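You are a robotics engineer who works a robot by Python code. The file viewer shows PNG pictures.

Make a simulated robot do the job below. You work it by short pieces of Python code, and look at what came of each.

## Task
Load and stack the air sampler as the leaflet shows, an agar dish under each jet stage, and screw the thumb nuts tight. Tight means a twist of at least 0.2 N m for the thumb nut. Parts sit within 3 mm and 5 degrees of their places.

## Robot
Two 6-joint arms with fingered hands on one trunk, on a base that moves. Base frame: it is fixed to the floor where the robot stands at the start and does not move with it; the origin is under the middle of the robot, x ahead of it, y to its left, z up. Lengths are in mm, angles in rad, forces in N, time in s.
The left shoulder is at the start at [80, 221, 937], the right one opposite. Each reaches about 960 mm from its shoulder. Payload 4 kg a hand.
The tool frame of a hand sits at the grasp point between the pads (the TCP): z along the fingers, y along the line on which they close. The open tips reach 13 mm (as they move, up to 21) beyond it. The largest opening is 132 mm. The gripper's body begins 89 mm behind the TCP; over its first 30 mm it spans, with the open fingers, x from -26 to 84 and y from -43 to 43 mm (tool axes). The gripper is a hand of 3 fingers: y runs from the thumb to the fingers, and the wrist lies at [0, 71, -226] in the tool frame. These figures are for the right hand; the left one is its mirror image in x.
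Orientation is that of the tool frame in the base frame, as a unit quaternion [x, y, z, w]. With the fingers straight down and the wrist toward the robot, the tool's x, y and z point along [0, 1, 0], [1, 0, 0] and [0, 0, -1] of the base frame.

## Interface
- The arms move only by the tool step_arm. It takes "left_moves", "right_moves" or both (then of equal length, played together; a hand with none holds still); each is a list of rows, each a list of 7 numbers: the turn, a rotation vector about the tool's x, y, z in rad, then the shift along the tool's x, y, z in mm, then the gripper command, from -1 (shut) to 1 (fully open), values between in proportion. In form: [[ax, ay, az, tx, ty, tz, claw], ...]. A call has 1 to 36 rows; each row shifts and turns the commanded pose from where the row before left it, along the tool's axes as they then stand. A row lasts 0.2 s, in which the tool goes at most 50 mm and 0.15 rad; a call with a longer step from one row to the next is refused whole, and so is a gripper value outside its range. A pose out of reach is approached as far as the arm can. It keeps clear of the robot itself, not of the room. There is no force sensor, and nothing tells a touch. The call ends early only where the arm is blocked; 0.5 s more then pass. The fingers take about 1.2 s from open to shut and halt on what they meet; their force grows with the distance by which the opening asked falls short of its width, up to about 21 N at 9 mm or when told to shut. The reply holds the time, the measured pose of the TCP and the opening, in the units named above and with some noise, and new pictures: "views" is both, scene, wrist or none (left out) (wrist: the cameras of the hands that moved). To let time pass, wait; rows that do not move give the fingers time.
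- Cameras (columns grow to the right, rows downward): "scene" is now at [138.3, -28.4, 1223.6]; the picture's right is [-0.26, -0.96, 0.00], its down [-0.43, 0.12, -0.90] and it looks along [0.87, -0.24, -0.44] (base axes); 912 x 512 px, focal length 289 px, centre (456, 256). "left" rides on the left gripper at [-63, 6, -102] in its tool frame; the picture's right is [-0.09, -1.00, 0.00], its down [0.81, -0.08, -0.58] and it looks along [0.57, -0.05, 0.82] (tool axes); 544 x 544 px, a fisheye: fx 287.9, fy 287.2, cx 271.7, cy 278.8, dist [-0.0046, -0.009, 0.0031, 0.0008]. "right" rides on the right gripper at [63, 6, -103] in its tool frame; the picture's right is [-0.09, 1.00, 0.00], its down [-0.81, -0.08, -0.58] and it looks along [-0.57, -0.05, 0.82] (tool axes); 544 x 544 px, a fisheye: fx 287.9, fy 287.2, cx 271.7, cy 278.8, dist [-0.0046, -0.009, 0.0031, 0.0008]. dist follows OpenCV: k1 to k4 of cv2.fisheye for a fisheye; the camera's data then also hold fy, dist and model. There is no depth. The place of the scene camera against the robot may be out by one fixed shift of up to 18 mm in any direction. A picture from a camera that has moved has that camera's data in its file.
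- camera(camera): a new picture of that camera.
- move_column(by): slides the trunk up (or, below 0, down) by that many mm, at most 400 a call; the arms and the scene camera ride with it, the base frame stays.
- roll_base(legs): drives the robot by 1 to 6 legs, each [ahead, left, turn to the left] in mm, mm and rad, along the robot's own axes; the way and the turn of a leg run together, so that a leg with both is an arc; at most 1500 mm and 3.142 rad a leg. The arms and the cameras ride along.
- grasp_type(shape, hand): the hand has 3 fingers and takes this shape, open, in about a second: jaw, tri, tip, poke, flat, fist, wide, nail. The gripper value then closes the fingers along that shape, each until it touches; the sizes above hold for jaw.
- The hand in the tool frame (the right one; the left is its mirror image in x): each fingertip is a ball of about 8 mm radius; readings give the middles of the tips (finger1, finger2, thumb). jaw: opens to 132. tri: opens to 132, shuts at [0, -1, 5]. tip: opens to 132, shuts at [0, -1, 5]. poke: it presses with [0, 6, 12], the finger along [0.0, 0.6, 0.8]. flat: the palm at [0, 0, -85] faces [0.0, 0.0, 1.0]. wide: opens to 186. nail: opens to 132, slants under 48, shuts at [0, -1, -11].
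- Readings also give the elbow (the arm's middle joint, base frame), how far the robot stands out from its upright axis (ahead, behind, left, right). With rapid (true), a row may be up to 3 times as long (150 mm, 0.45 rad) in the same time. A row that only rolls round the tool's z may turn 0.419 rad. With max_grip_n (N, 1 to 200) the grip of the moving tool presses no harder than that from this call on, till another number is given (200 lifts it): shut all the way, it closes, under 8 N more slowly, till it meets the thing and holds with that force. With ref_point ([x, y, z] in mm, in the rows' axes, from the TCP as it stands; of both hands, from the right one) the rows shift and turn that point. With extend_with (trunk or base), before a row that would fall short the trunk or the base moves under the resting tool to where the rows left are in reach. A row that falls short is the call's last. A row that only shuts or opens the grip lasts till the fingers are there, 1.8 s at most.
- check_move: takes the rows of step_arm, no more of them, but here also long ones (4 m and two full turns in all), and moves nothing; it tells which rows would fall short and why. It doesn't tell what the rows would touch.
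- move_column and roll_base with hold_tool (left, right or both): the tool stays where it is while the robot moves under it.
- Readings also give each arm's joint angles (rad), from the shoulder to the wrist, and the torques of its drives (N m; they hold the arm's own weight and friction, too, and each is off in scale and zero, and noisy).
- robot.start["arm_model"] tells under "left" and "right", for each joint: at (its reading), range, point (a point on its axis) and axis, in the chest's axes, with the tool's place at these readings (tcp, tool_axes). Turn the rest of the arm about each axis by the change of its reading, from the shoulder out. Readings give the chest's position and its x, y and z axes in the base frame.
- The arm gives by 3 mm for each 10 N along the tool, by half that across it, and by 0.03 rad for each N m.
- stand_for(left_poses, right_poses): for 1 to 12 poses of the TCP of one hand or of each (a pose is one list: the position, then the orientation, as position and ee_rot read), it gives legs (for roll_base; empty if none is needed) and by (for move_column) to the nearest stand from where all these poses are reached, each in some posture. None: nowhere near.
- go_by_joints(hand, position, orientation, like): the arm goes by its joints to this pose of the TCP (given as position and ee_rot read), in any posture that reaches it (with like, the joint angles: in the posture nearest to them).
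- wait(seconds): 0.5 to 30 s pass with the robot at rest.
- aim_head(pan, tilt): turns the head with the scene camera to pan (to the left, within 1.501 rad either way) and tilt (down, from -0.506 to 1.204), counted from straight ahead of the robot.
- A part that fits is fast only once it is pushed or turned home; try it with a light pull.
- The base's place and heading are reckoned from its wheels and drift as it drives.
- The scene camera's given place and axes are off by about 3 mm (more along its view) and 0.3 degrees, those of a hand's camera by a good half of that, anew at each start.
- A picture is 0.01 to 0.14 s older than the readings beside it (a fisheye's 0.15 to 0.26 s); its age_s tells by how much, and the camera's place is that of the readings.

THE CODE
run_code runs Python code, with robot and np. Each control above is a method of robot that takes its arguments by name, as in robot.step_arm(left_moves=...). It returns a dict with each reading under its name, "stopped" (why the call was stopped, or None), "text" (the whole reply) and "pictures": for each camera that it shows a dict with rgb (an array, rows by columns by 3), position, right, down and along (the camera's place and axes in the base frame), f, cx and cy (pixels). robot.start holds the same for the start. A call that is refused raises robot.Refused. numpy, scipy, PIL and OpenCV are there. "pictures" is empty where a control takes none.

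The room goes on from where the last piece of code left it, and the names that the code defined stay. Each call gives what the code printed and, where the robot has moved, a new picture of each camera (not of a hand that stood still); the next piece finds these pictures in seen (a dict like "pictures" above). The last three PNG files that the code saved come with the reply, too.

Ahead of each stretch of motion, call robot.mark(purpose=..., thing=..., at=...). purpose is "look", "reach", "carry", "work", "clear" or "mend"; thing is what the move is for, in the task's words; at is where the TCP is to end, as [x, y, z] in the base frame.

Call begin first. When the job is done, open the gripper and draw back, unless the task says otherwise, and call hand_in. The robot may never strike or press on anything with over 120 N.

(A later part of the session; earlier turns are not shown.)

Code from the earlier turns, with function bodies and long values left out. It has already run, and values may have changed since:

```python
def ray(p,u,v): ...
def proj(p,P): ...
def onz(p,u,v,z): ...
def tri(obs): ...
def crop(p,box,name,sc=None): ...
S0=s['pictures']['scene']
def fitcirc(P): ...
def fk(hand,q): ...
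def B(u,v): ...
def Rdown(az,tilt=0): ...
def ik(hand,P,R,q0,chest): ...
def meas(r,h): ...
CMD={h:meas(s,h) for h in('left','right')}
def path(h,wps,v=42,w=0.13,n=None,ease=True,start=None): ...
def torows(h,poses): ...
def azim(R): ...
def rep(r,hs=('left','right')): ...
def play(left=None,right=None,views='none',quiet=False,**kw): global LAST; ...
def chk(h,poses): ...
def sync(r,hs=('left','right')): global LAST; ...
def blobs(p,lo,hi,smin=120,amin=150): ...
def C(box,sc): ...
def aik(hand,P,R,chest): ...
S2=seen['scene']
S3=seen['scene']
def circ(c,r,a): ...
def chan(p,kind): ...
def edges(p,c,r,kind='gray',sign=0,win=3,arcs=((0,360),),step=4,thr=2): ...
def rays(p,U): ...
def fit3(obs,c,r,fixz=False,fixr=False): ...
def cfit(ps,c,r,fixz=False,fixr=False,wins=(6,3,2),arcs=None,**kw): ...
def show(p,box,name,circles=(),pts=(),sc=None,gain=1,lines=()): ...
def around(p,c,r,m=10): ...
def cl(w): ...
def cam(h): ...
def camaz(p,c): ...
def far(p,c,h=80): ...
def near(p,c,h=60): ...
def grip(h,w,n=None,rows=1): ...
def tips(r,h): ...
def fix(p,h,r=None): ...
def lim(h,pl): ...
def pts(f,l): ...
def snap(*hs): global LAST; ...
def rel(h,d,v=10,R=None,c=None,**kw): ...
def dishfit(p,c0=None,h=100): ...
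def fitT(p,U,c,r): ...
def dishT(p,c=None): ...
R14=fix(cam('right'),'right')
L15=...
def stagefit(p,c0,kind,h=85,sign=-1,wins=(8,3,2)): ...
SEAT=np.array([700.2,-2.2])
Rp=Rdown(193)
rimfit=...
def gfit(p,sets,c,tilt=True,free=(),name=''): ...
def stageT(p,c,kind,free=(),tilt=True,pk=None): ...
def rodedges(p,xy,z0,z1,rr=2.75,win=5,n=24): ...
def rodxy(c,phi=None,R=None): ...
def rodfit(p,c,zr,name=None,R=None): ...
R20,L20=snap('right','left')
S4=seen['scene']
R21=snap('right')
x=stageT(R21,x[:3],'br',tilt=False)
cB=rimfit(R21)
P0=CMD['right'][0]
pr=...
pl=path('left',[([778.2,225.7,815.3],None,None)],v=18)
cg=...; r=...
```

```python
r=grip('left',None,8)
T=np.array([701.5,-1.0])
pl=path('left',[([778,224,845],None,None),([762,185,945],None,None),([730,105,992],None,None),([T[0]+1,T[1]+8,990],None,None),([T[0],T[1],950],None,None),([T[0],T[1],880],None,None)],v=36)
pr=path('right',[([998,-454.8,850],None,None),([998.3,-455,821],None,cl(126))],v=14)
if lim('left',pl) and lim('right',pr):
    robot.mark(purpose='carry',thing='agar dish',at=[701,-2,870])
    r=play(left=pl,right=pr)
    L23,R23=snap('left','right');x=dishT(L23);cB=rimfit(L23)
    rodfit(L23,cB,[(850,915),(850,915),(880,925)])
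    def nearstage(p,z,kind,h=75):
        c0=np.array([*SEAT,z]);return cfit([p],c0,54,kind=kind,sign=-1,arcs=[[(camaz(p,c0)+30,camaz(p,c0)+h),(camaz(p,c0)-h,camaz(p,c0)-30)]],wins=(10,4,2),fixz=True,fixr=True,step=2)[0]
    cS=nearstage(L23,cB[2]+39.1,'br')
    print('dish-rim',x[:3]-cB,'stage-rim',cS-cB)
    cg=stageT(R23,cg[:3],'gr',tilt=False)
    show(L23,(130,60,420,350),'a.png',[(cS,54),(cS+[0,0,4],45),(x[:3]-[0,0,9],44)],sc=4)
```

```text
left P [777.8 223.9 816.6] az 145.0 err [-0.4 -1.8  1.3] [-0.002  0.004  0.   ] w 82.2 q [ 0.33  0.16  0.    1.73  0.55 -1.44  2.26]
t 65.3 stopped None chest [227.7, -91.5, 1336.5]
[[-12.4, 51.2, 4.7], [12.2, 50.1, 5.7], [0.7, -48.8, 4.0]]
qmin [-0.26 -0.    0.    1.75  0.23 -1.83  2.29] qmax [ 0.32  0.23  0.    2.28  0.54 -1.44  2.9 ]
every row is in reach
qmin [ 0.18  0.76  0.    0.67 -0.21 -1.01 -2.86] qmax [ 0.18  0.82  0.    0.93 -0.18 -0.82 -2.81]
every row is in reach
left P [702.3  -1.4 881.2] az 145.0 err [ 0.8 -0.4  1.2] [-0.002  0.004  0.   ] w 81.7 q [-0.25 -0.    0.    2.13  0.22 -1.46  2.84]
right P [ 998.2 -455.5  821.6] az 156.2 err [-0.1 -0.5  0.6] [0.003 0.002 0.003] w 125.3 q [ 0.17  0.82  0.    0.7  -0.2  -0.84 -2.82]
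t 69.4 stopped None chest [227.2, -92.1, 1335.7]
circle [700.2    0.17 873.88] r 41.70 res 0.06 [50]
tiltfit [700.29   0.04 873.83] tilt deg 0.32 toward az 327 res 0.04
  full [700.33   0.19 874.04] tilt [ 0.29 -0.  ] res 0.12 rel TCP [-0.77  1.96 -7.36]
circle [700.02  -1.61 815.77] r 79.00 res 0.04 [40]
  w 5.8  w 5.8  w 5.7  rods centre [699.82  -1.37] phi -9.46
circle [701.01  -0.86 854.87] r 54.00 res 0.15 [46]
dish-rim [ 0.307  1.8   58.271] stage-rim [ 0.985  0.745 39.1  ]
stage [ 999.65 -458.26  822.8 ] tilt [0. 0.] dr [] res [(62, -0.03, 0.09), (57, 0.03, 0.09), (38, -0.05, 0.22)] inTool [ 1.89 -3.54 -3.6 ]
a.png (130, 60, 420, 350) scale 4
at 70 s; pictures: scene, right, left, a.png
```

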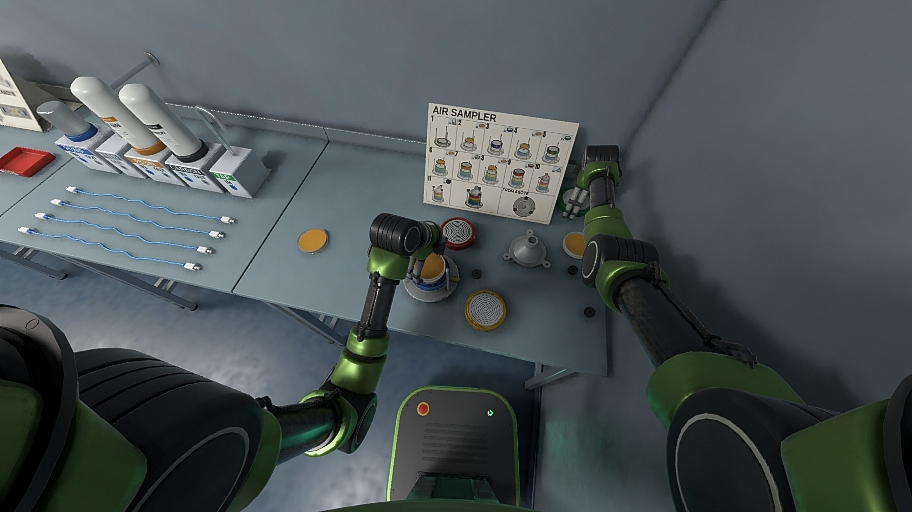

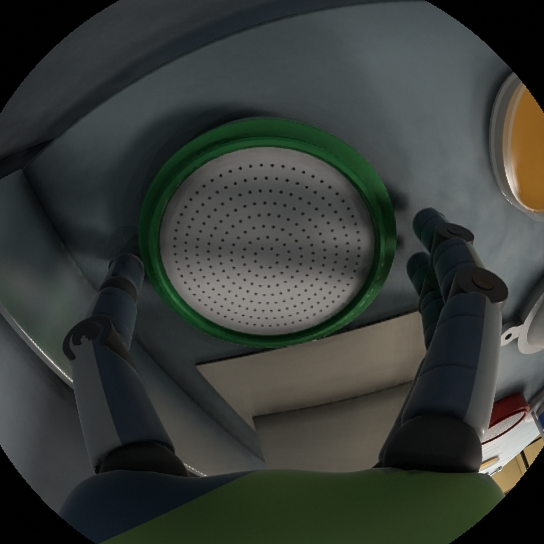

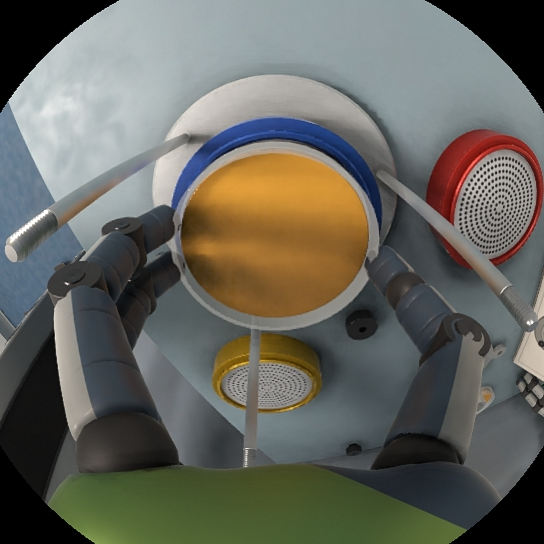

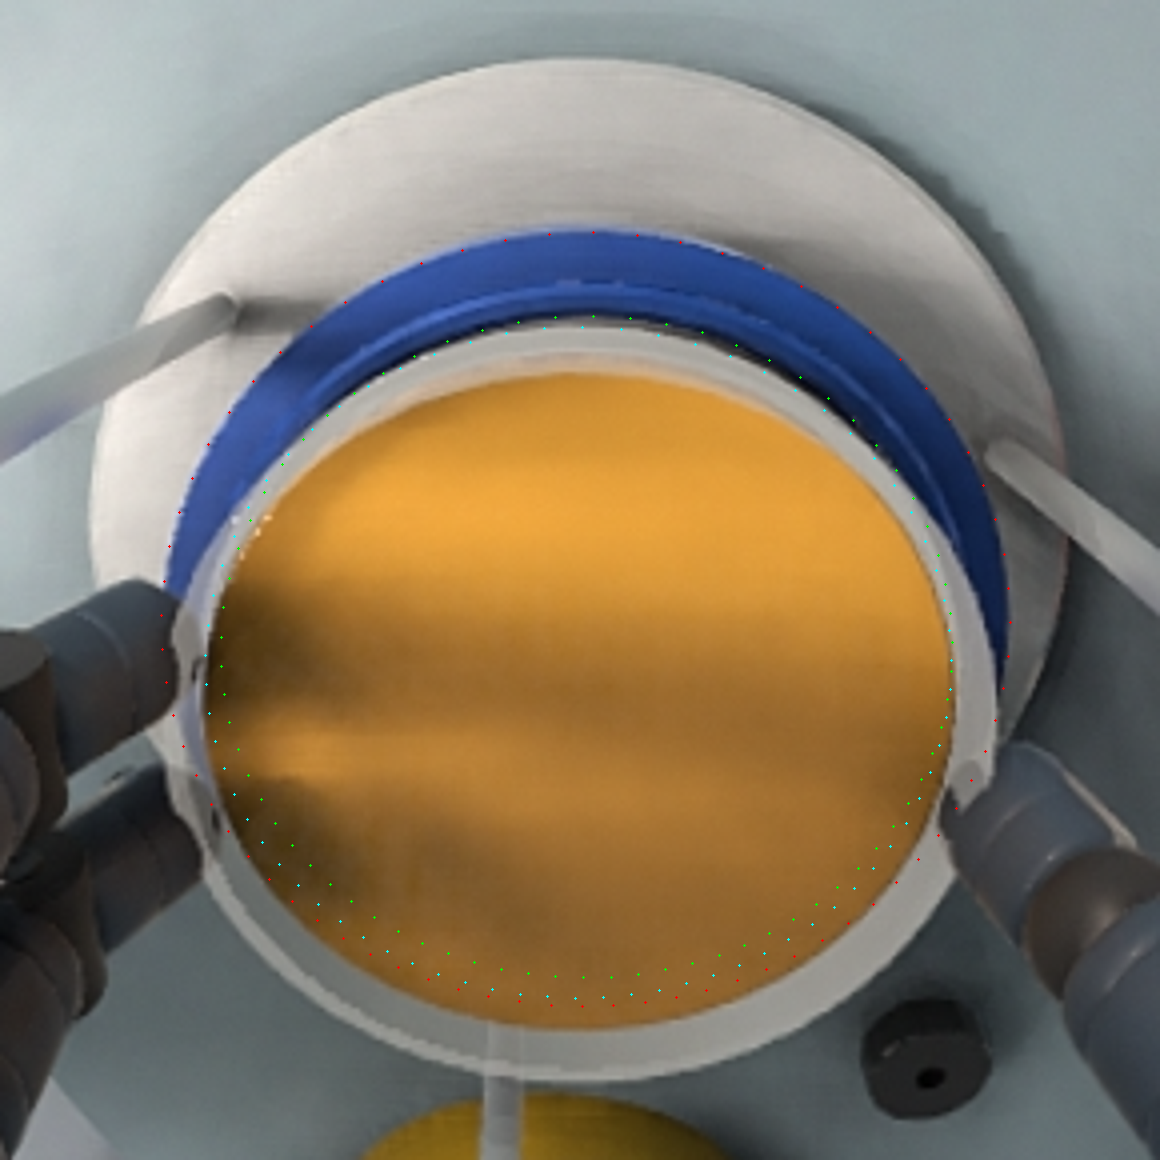

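```python
import io,contextlib
def quiet(f,*a,**k):
    with contextlib.redirect_stdout(io.StringIO()): return f(*a,**k)
def dishrel(p,hz,kind):
    x=quiet(dishT,p);cB=quiet(rimfit,p);cS=quiet(nearstage,p,cB[2]+hz,kind)
    print('dish-rim',(x[:3]-cB).round(2),'stage-rim',(cS-cB).round(2),'dish-stage',(x[:3]-cS-[0,0,9]).round(2),'tilt',np.degrees(x[3:]).round(2),'inTool',(p['Rt'].T@(x[:3]-p['P'])).round(2));return x,cB,cS
def nudge(h,d,dz,v=3):
    P0=CMD[h][0];return play(**{h:path(h,[(P0+[d[0],d[1],dz*.3],None,None),(P0+[d[0],d[1],dz],None,None)],v=v)})
r=nudge('left',[.45,-1.1],-4.6)
L24=snap('left');x,cB,cS=dishrel(L24,39.1,'br')
```

```text
left P [701.2  -3.3 878.2] az 145.0 err [-0.75 -1.2   2.8 ] [-0.     0.004  0.   ] w 81.7 q [-0.26 -0.01  0.    2.12  0.22 -1.44  2.84]
t 70.6 stopped None chest [227.2, -92.0, 1335.7]
dish-rim [ 0.29 -0.04 54.47] stage-rim [ 1.02  0.71 39.1 ] dish-stage [-0.74 -0.75  6.37] tilt [ 0.34 -0.04] inTool [-1.18  1.74  7.37]
at 71 s; pictures: scene, left
```

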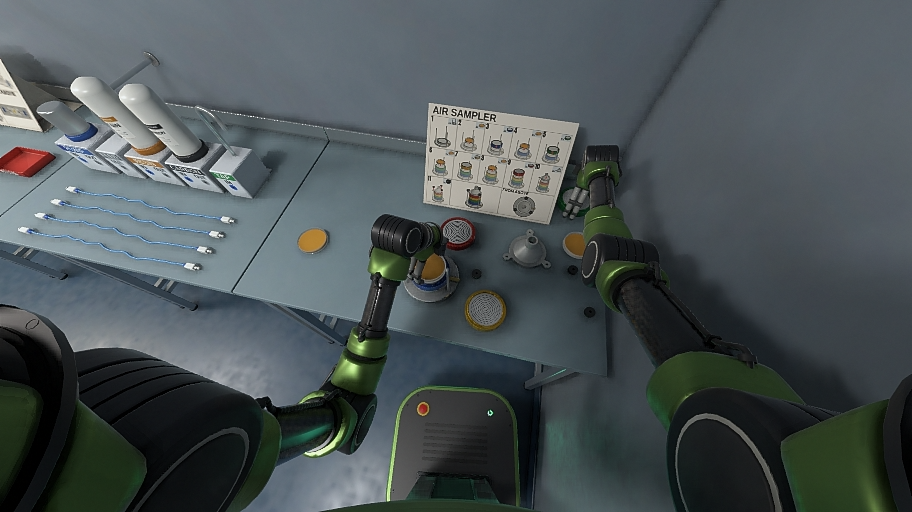

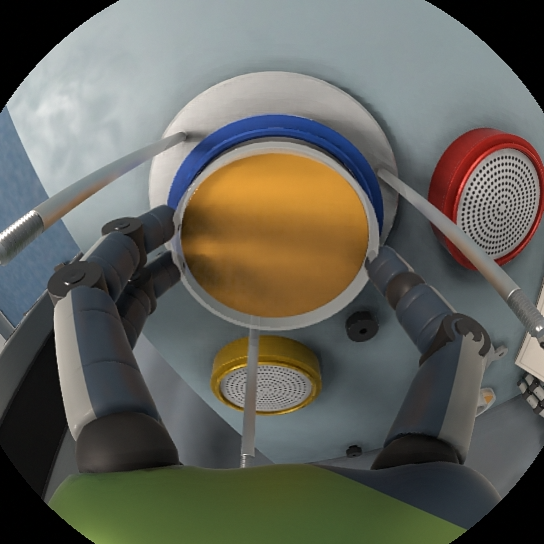

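```python
r=nudge('left',[.45,.5],-6.6)
L25=snap('left');x,cB,cS=dishrel(L25,39.1,'br')
```

```text
left P [702.5  -2.6 869.5] az 145.0 err [ 0.1 -1.   0.7] [-0.002  0.004  0.   ] w 81.7 q [-0.26 -0.01  0.    2.1   0.22 -1.42  2.84]
t 72.4 stopped None chest [227.2, -92.1, 1335.7]
dish-rim [ 1.03  0.52 47.51] stage-rim [ 0.92  0.83 39.1 ] dish-stage [ 0.11 -0.31 -0.59] tilt [0.3  0.08] inTool [-1.18  1.75  7.35]
at 73 s; pictures: scene, left
```

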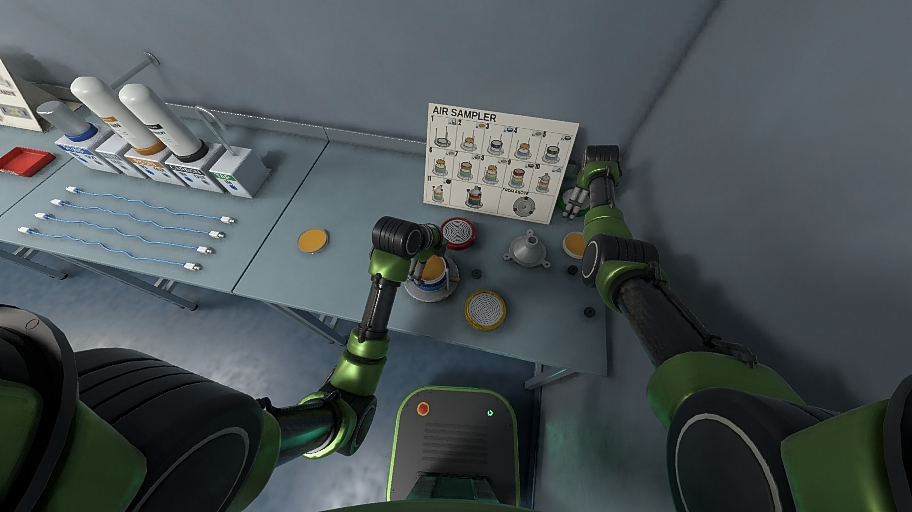

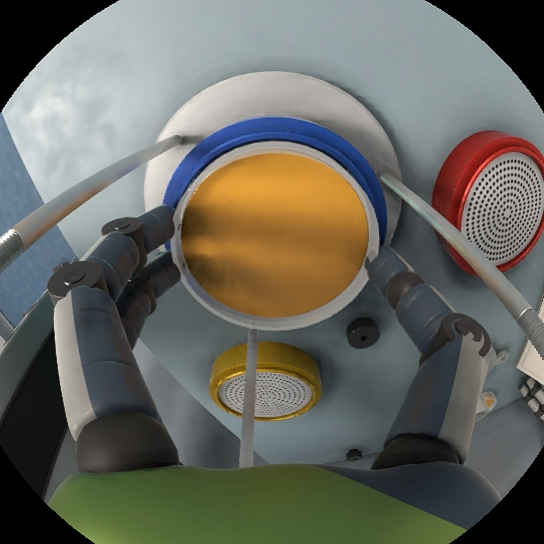

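```python
robot.mark(purpose='clear',thing='agar dish',at=[702,-2,990])
r=grip('left',102)
robot.mark(purpose='reach',thing='green jet stage',at=[998,-456,821])
r=grip('right',None,15)
L26,R26=snap('left','right');x,cB,cS=dishrel(L26,39.1,'br')
cg=stageT(R26,cg[:3],'gr',tilt=False)
print(onz(S3,313,239,812), onz(S3,360,249,812))
print(onz(L15,185,38,817),onz(L15,120,22,817))
```

```text
left P [702.5  -2.7 869.6] az 145.0 err [ 0.1 -1.1  0.8] [-0.002  0.004  0.   ] w 101.5 q [-0.26 -0.01  0.    2.1   0.22 -1.42  2.84]
t 74.0 stopped None chest [227.2, -92.1, 1335.7]
[[-12.3, 58.7, 5.0], [11.5, 59.0, 4.1], [-0.8, -59.5, 3.8]]
right P [ 998.5 -455.6  821.5] az 156.2 err [ 0.2 -0.6  0.5] [0.003 0.002 0.003] w 105.2 q [ 0.17  0.82  0.    0.69 -0.2  -0.83 -2.82]
t 75.5 stopped None chest [227.1, -92.0, 1335.7]
[[12.4, 57.3, 5.4], [-12.0, 56.1, 4.2], [1.1, -64.2, 4.6]]
dish-rim [ 1.03  0.66 45.5 ] stage-rim [ 0.93  0.83 39.1 ] dish-stage [ 0.11 -0.17 -2.6 ] tilt [ 0.33 -0.13] inTool [-1.2   1.91  9.44]
stage [ 999.54 -458.64  822.87] tilt [0. 0.] dr [] res [(62, -0.03, 0.08), (57, 0.03, 0.09), (40, -0.06, 0.22)] inTool [ 2.04 -3.08 -3.97]
[802.244 377.375 812.   ] [772.406 223.76  812.   ]
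[788.263 333.618 817.   ] [766.778 367.119 817.   ]
at 76 s; pictures: scene, right, left
```

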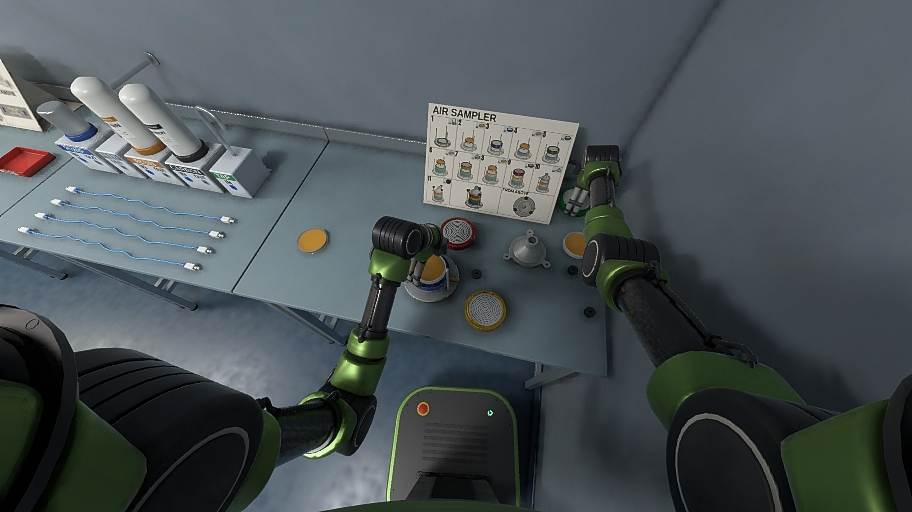

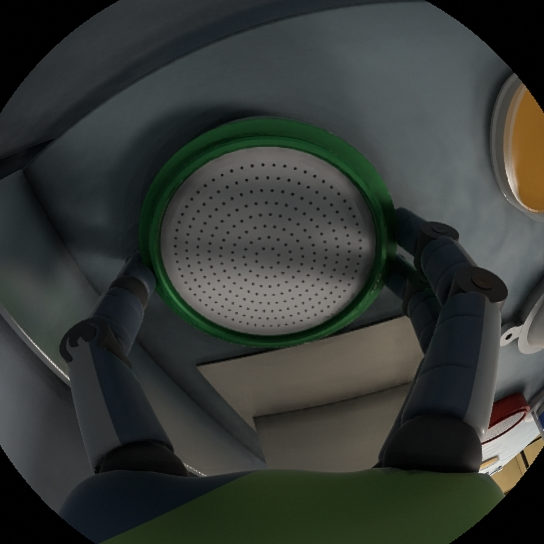

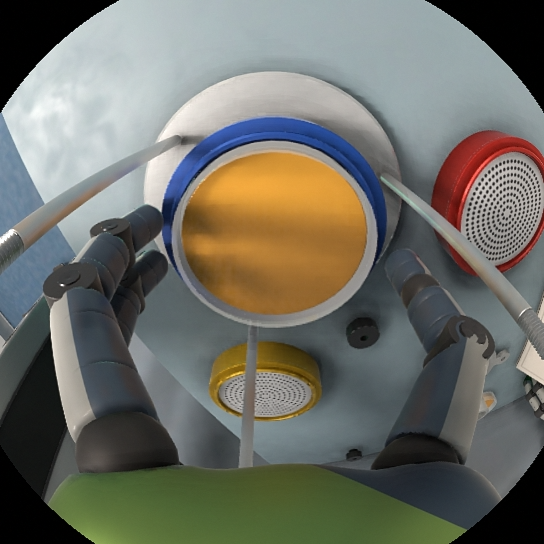

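```python
inT=R26['Rt'].T@(cg[:3]-R26['P']);off=Rp@inT
T=np.array([700.3,2.0])-off[:2]+[.6,.3];print(T)
P0=CMD['left'][0]
pl=path('left',[(P0+[0,0,50],None,None),(P0+[2,10,110],None,None),([745,150,985],None,cl(106)),([803,365,890],None,None),([807.8,379.5,858],None,None)],v=44)
pr=path('right',[([997,-455,845],None,None),([935,-448,915],None,None),([820,-375,975],Rdown(161),None),([735,-150,1000],Rdown(181),None),([T[0]+1,T[1]-8,993],Rp,None),([T[0],T[1],955],None,None),([T[0],T[1],885],None,None)],v=38)
for i in range(0,len(pr),2): print(i,pl[min(i,len(pl)-1)][0].round(),pr[i][0].round())
if lim('left',pl) and lim('right',pr):
    robot.mark(purpose='carry',thing='green jet stage',at=[float(T[0]),float(T[1]),875])
    r=play(left=pl,right=pr)
    L27,R27=snap('left','right')
    def stagerel(p,kind):
        x=quiet(stageT,p,p['P']+p['Rt']@inT,kind,tilt=False);cB=quiet(rimfit,p);ro=quiet(rodfit,p,cB,[(p['P'][2]-15,930),(min(p['P'][2]+15,925),935),(p['P'][2]-25,930)])
        print('stage',x[:3].round(2),'stage-rim',(x[:3]-cB).round(2),'stage-rods',(x[:2]-ro[:2]).round(2),'phi %.1f'%np.degrees(ro[2]),'inTool',(p['Rt'].T@(x[:3]-p['P'])).round(2));return x,cB
    x,cB=stagerel(R27,'gr');d2=dishfit(L27,[807.5,379.2,809])
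    show(R27,(100,50,460,400),'a.png',[(x[:3],54),(cB,79)],sc=3)
```

```text
[697.444   3.594]
0 [702.  -2. 892.] [ 997. -455.  841.]
2 [704.   6. 975.] [ 956. -451.  899.]
4 [726.  83. 984.] [ 897. -434.  940.]
6 [749. 164. 985.] [ 840. -396.  967.]
8 [770. 242. 967.] [ 797. -338.  983.]
10 [789. 315. 932.] [ 770. -270.  993.]
12 [806. 373. 875.] [ 749. -200.  999.]
14 [808. 380. 858.] [ 729. -129. 1000.]
16 [808. 380. 858.] [710. -57. 998.]
18 [808. 380. 858.] [698.   2. 975.]
20 [808. 380. 858.] [697.   4. 902.]
qmin [-0.26  0.02  0.    1.44  0.23 -1.83  2.06] qmax [ 0.58  0.44  0.    2.26  0.64 -1.48  2.89]
every row is in reach
qmin [-0.75  0.23  0.    0.77 -0.33 -1.77 -2.97] qmax [ 0.19  0.8   0.    2.15 -0.14 -0.89 -2.68]
right hand would fall short: row 18, 19, 20, 21, 22 (row 18: the arm would meet the other arm; short by 15.0 mm and 0.017 rad; no clear posture reaches the last pose from here; it does with the base 71.0 mm ahead and 71.0 to the left; it does with the tool turned by [0.122, -0.506, 0.0] rad about the base axes; with extend_with the robot looks for a place from which the rows are in reach)
at 76 s; pictures: scene
```

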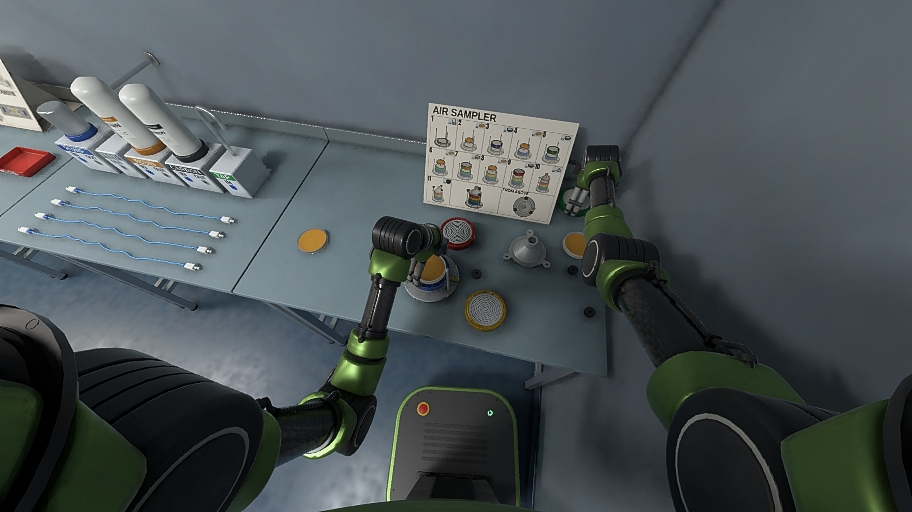

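```python
def lim2(pl,pr):
    N=max(len(pl),len(pr));a=pl+[pl[-1]]*(N-len(pl));b=pr+[pr[-1]]*(N-len(pr))
    t=robot.check_move(left_moves=torows('left',a),right_moves=torows('right',b))['text'].split('\n')[0];print(t);return 'fall short' not in t
pr=path('right',[([997,-455,845],None,None),([935,-448,915],None,None),([820,-375,975],Rdown(161),None),([735,-150,1000],Rdown(181),None),([T[0]+1,T[1]-10,1000],Rp,None),([T[0],T[1],970],None,None),([T[0],T[1],885],None,None)],v=36)
def stagerel(p,kind):
    x=quiet(stageT,p,p['P']+p['Rt']@inT,kind,tilt=False);cB=quiet(rimfit,p);ro=quiet(rodfit,p,cB,[(p['P'][2]-15,930),(min(p['P'][2]+15,925),935),(p['P'][2]-25,930)])
    print('stage',x[:3].round(2),'stage-rim',(x[:3]-cB).round(2),'stage-rods',(x[:2]-ro[:2]).round(2),'phi %.1f'%np.degrees(ro[2]),'inTool',(p['Rt'].T@(x[:3]-p['P'])).round(2));return x,cB
if lim2(pl,pr):
    robot.mark(purpose='carry',thing='green jet stage',at=[float(T[0]),float(T[1]),875])
    r=play(left=pl,right=pr)
    L27,R27=snap('left','right')
    x,cB=stagerel(R27,'gr');d2=dishfit(L27,[807.5,379.2,809])
    show(R27,(100,50,460,400),'a.png',[(x[:3],54),(cB,79)],sc=3)
```

```text
every row is in reach
left P [805.  379.2 859.8] az 145.0 err [-2.8 -0.3  1.8] [-0.005  0.004  0.   ] w 105.2 q [ 0.59  0.43  0.    1.47  0.64 -1.6   2.07]
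right P [698.4   3.2 886.2] az 192.7 err [ 0.956 -0.394  1.2  ] [ 0.002  0.003 -0.006] w 103.6 q [-0.75  0.23  0.    1.84 -0.33 -1.45 -2.69]
t 81.7 stopped None chest [226.0, -90.6, 1336.8]
stage [701.17   1.75 887.73] stage-rim [ 0.57  0.64 74.49] stage-rods [0.47 0.28] phi -9.7 inTool [ 2.08 -3.26 -3.84]
circle [806.5  377.84 810.39] r 41.70 res 0.04 [51]
a.png (100, 50, 460, 400) scale 3
at 82 s; pictures: scene, right, left, a.png
```

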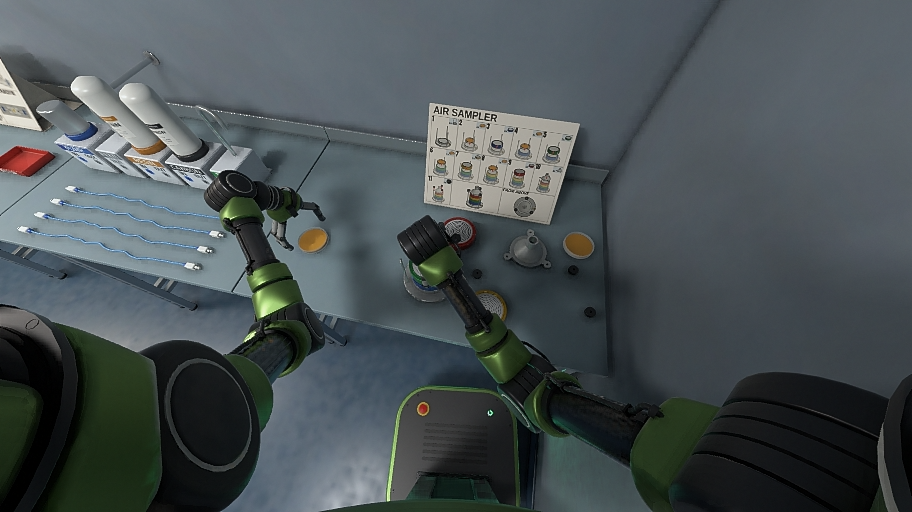

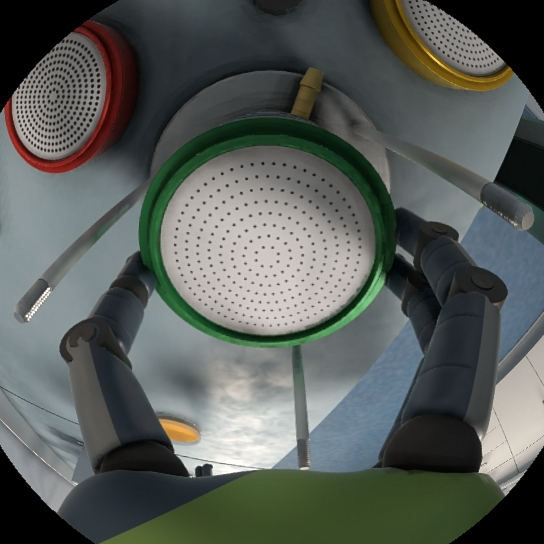

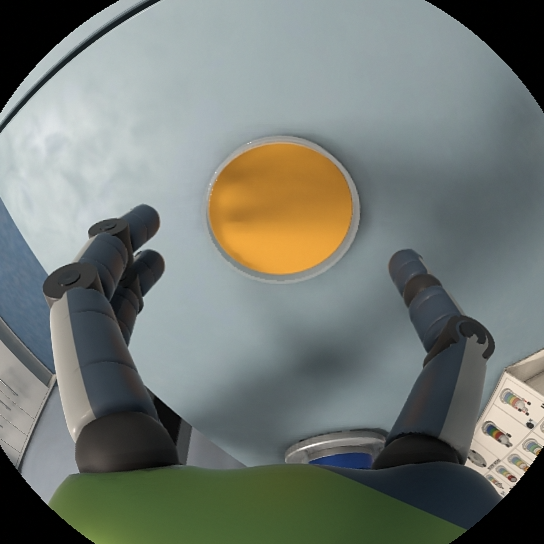

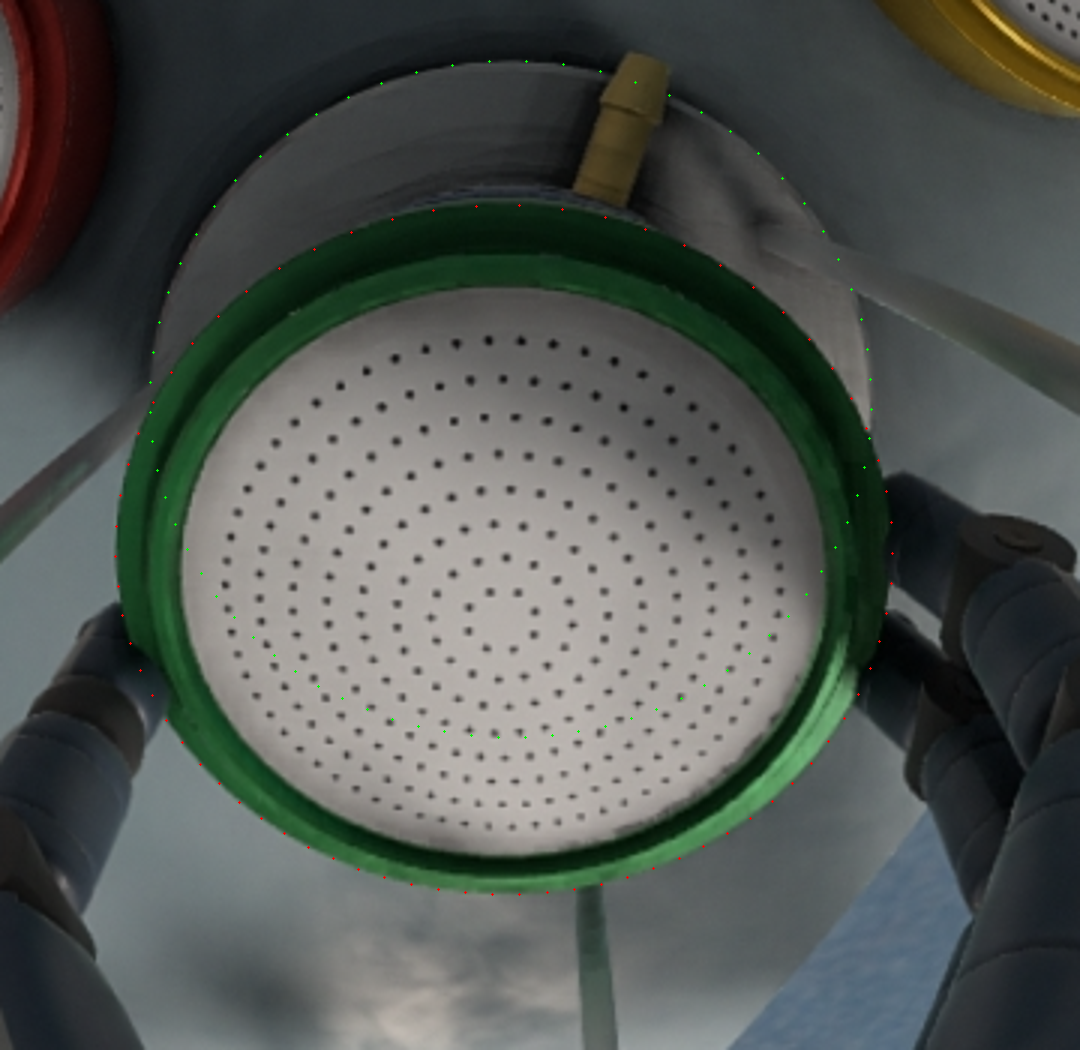

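```python
P0=CMD['right'][0]
pr=path('right',[(P0+[-.3,-.3,-4],None,None),(P0+[-.3,-.3,-11],None,None)],v=4)
pl=path('left',[([808.3,378.8,815.8],None,None)],v=14)
r=play(left=pl,right=pr)
L28,R28=snap('left','right')
x,cB=stagerel(R28,'gr');d2=dishfit(L28,d2);print(L28['Rt'].T@(d2-L28['P']))
```

```text
left P [806.3 379.2 818.4] az 144.9 err [-2.   0.4  2.6] [-0.003  0.005 -0.001] w 105.2 q [ 0.58  0.42  0.    1.37  0.64 -1.5   2.  ]
right P [697.5   3.4 873.8] az 192.7 err [ 0.356  0.106 -0.2  ] [ 0.002  0.003 -0.006] w 103.1 q [-0.75  0.22  0.    1.82 -0.33 -1.42 -2.68]
t 83.5 stopped None chest [226.0, -90.6, 1336.8]
stage [699.96   2.46 877.04] stage-rim [-0.14  0.76 63.86] stage-rods [-0.28  0.4 ] phi -9.6 inTool [ 2.12 -3.31 -3.86]
circle [806.94 375.92 809.48] r 41.70 res 0.07 [51]
[ 0.997 -0.285  9.359]
at 84 s; pictures: scene, right, left
```

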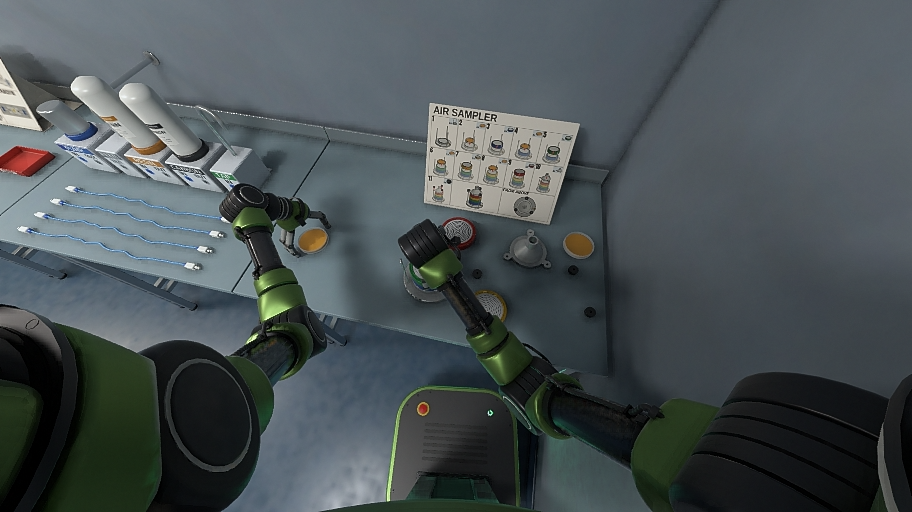

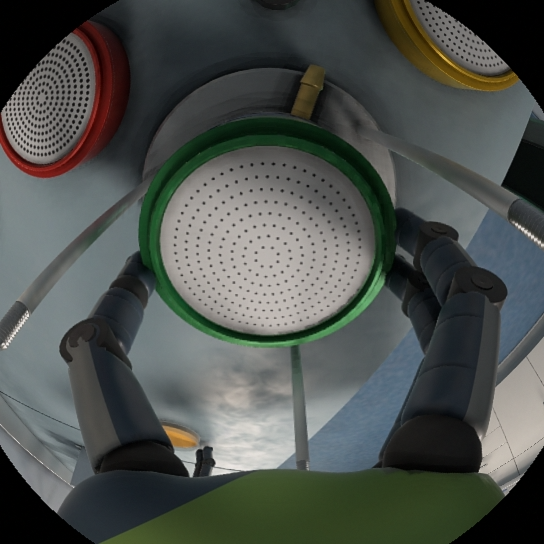

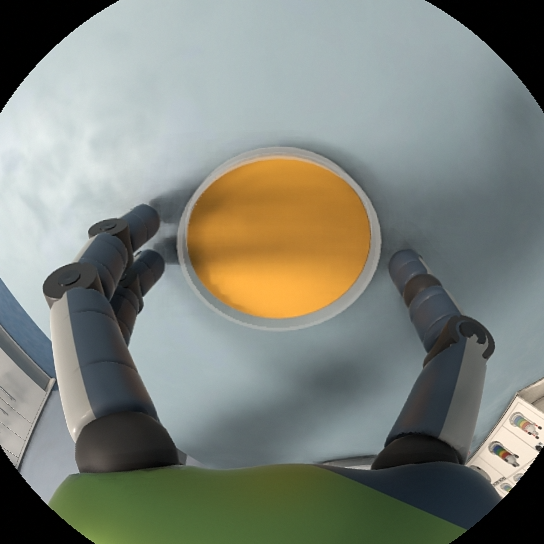

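```python
robot.mark(purpose='clear',thing='green jet stage',at=[700,-20,990])
P0,R0_=CMD['right']
r=play(right=[(P0+[0,0,-1.5],R0_,-1)]+[(P0+[0,0,-1.5],R0_,cl(126))])
robot.mark(purpose='reach',thing='agar dish',at=[807,378,817])
P0,R0_=CMD['left']
r=play(left=[(P0+[-.3,-1,-1.5],R0_,cl(106)),(P0+[-.3,-1,-1.5],R0_,-1)],max_grip_n=8);print(r['left_fingertips'])
L29,R29=snap('left','right')
x,cB=stagerel(R29,'gr');d2=dishfit(L29,d2);print(L29['Rt'].T@(d2-L29['P']))
```

```text
right P [698.    3.4 872.5] az 192.7 err [0.856 0.106 0.   ] [ 0.002  0.003 -0.006] w 127.1 q [-0.75  0.22  0.    1.82 -0.33 -1.42 -2.67]
t 85.3 stopped None chest [225.8, -90.7, 1336.8]
left P [808.  376.7 816.1] az 145.0 err [ 0.  -1.1  1.8] [-0.005  0.004  0.   ] w 83.2 q [ 0.58  0.42  0.    1.37  0.64 -1.5   2.  ]
t 86.9 stopped None chest [225.9, -90.7, 1336.8]
[[-11.5, 50.9, 5.4], [12.1, 51.4, 4.6], [0.4, -49.0, 4.0]]
stage [698.61   2.54 876.77] stage-rim [-0.1   0.7  63.54] stage-rods [-0.43  0.45] phi -9.5 inTool [ 2.   -3.4  -5.12]
circle [805.25 377.28 809.24] r 41.70 res 0.08 [50]
[0.634 1.937 7.929]
at 87 s; pictures: scene, right, left
```

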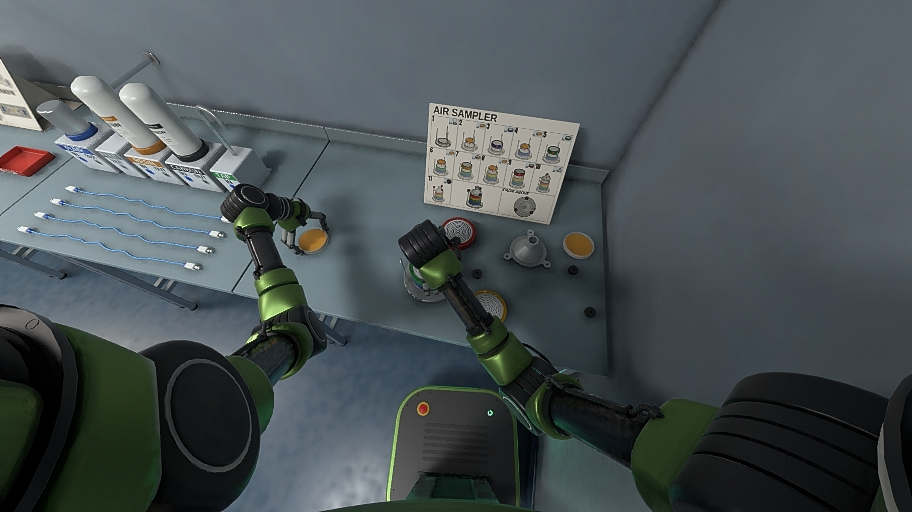

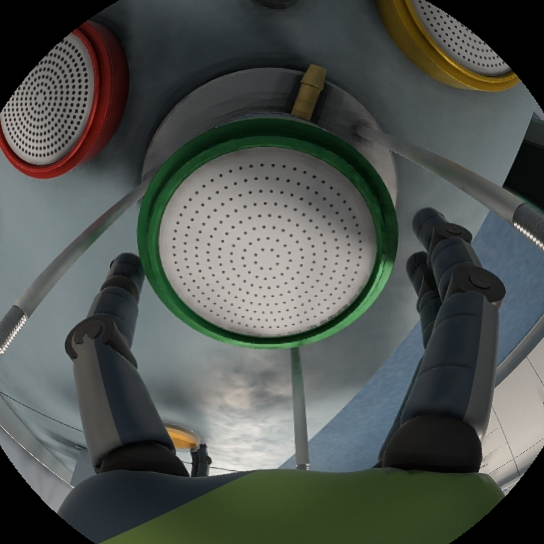

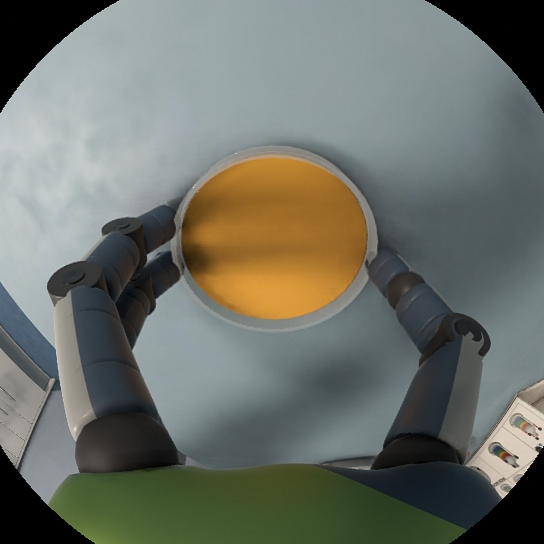

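```python
cy=stagefit(R29,[603,-154,825],'rb',60,wins=(10,4,2)) if False else np.array([604.,-155,825])
P0=CMD['right'][0]
pr=path('right',[(P0+[0,0,50],None,None),(P0+[-2,-6,105],None,None),([650,-105,985],Rdown(184),1.0),([608,-152,915],Rdown(175),None),([604.5,-155,872],None,None)],v=40)
T=np.array([702.4,-0.7])
pl=path('left',[([807,376,845],None,None),([785,300,930],None,None),([735,120,995],None,None),([T[0]+1,T[1]+10,997],None,None),([T[0],T[1],965],None,None),([T[0],T[1],901.5],None,None)],v=36)
lim('right',pr)
if lim2(pl,pr):
    robot.mark(purpose='carry',thing='agar dish',at=[702,-1,894])
    r=play(left=pl,right=pr)
    L30,R30=snap('left','right')
    x,cB,cS=dishrel(L30,63.4,'gr')
    cy=stageT(R30,stagefit(R30,cy,'rb',wins=(12,5,2)),'rb',tilt=False)
    show(L30,(130,60,420,350),'a.png',[(cS,54),(cS+[0,0,3.5],45),(x[:3]-[0,0,9],44)],sc=4)
```

```text
qmin [-0.74 -0.19  0.    1.85 -0.43 -1.81 -2.78] qmax [-0.61  0.32  0.    2.37 -0.32 -1.46 -2.54]
every row is in reach
every row is in reach
left P [700.   -1.6 904.4] az 145.0 err [-2.4 -0.9  2.9] [-0.002  0.004  0.   ] w 82.3 q [-0.25  0.03  0.    2.16  0.22 -1.52  2.86]
right P [ 603.5 -153.7  869.4] az 175.0 err [-1.   1.3 -2.6] [ 0.003 -0.    -0.   ] w 131.9 q [-0.62 -0.19  0.    2.28 -0.43 -1.52 -2.54]
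t 92.2 stopped None chest [224.0, -91.6, 1335.8]
dish-rim [-0.66  0.26 80.67] stage-rim [ 0.19  0.36 63.4 ] dish-stage [-0.85 -0.11  8.27] tilt [ 0.46 -0.2 ] inTool [0.49 1.57 7.73]
circle [ 603.35 -154.38  825.64] r 54.00 res 0.04 [43]
stage [ 603.34 -154.21  825.55] tilt [0. 0.] dr [] res [(62, 0.01, 0.07), (57, 0.02, 0.12), (40, -0.16, 0.17)] inTool [-0.1  -0.99 43.6 ]
a.png (130, 60, 420, 350) scale 4
at 93 s; pictures: scene, right, left, a.png
```

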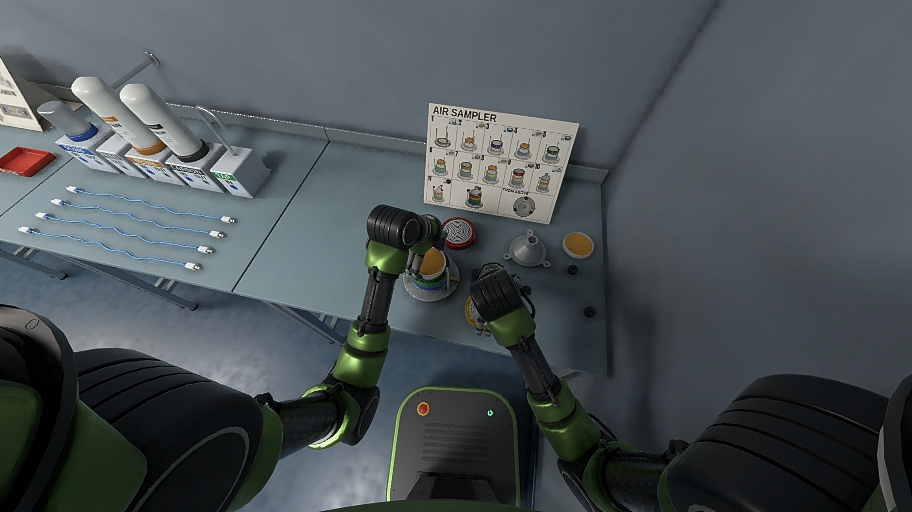

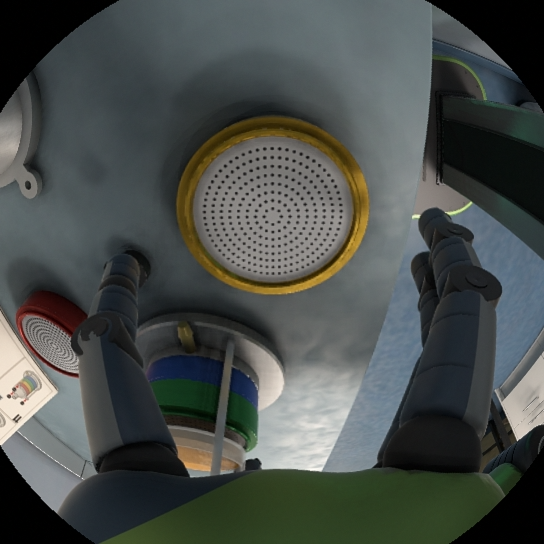

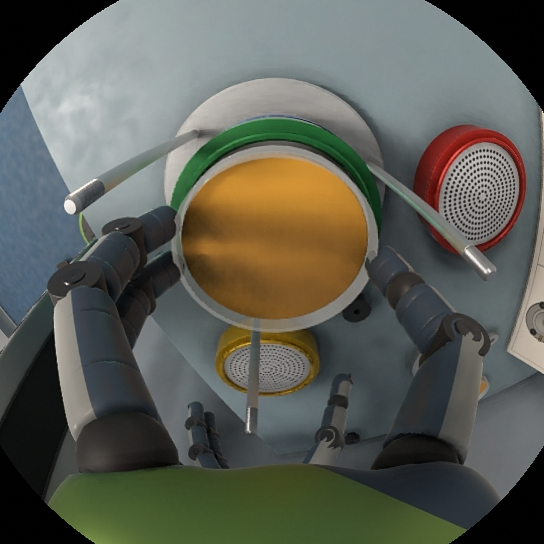

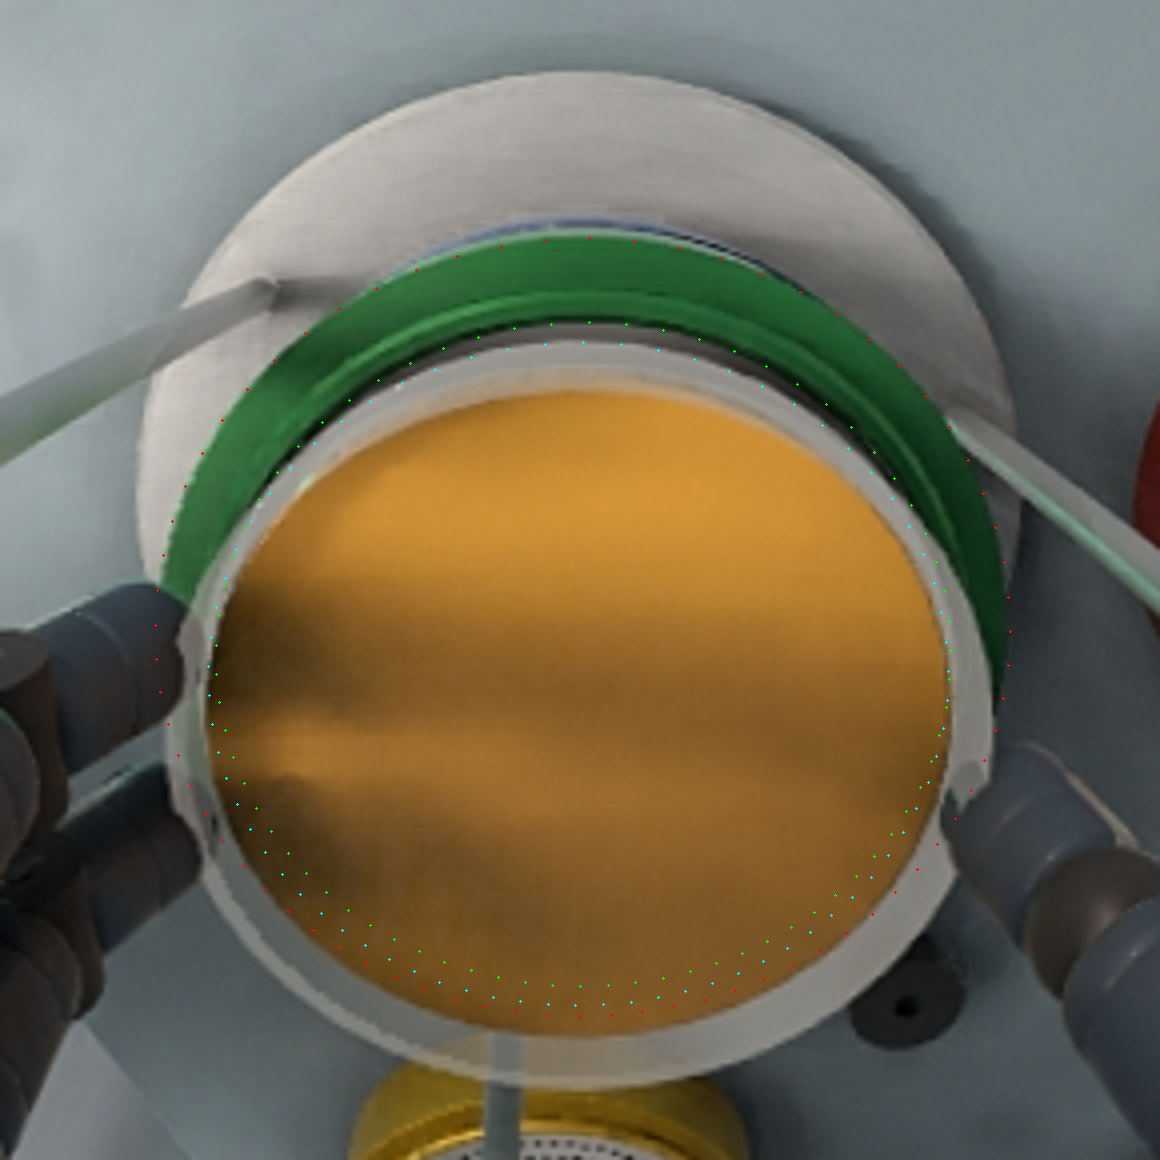

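```python
r=nudge('left',[.7,.1],-9.3,v=3.5)
L31=snap('left');x,cB,cS=dishrel(L31,63.4,'gr')
```

```text
left P [702.5  -0.7 893.9] az 145.0 err [-0.6 -0.1  1.7] [-0.002  0.004  0.   ] w 82.2 q [-0.25  0.02  0.    2.14  0.23 -1.5   2.85]
t 94.1 stopped None chest [223.8, -91.7, 1335.8]
dish-rim [ 1.37  1.54 71.18] stage-rim [ 0.92  1.04 63.4 ] dish-stage [ 0.45  0.5  -1.22] tilt [-0.36 -1.28] inTool [0.44 1.59 7.7 ]
at 95 s; pictures: scene, left
```

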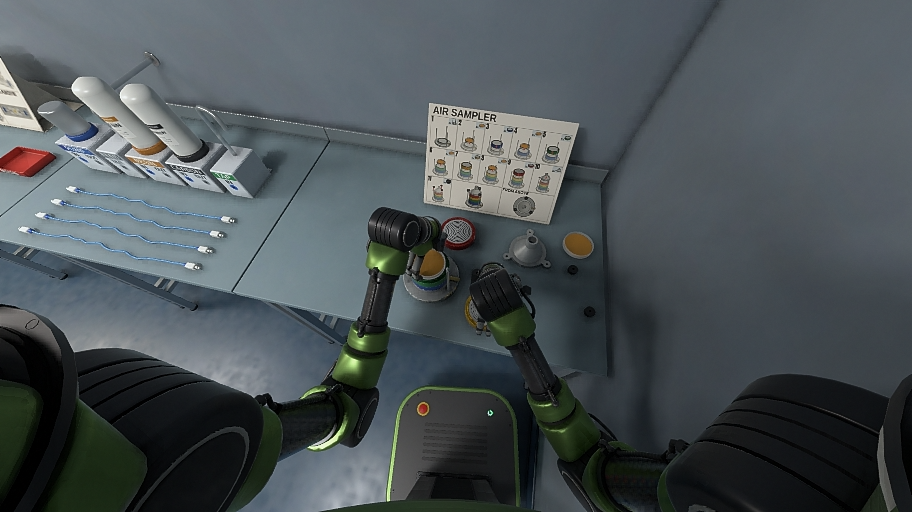

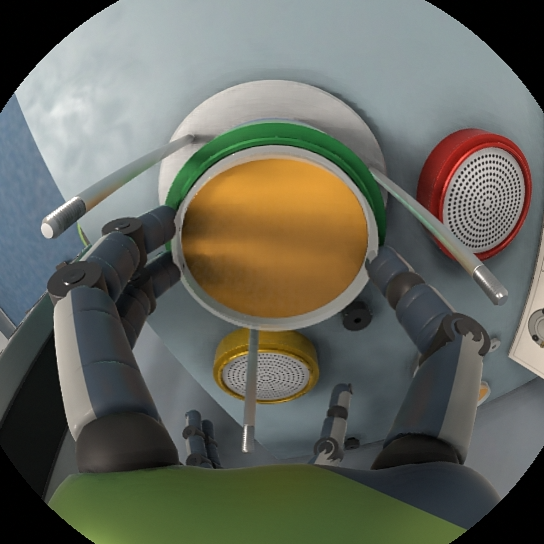

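```python
r=play(left=[(CMD['left'][0]+[-.7,-1.0,0],CMD['left'][1],-1)])
L32=snap('left');x,cB,cS=dishrel(L32,63.4,'gr')
```

```text
left P [701.7  -1.4 894.5] az 145.0 err [-0.7  0.2  2.3] [-0.002  0.004  0.   ] w 82.3 q [-0.25  0.02  0.    2.14  0.22 -1.49  2.85]
t 95.1 stopped None chest [224.0, -91.6, 1335.8]
dish-rim [ 0.57  0.33 70.59] stage-rim [ 1.06  0.95 63.4 ] dish-stage [-0.48 -0.62 -1.81] tilt [ 0.49 -0.23] inTool [0.45 1.58 7.7 ]
at 96 s; pictures: scene
```

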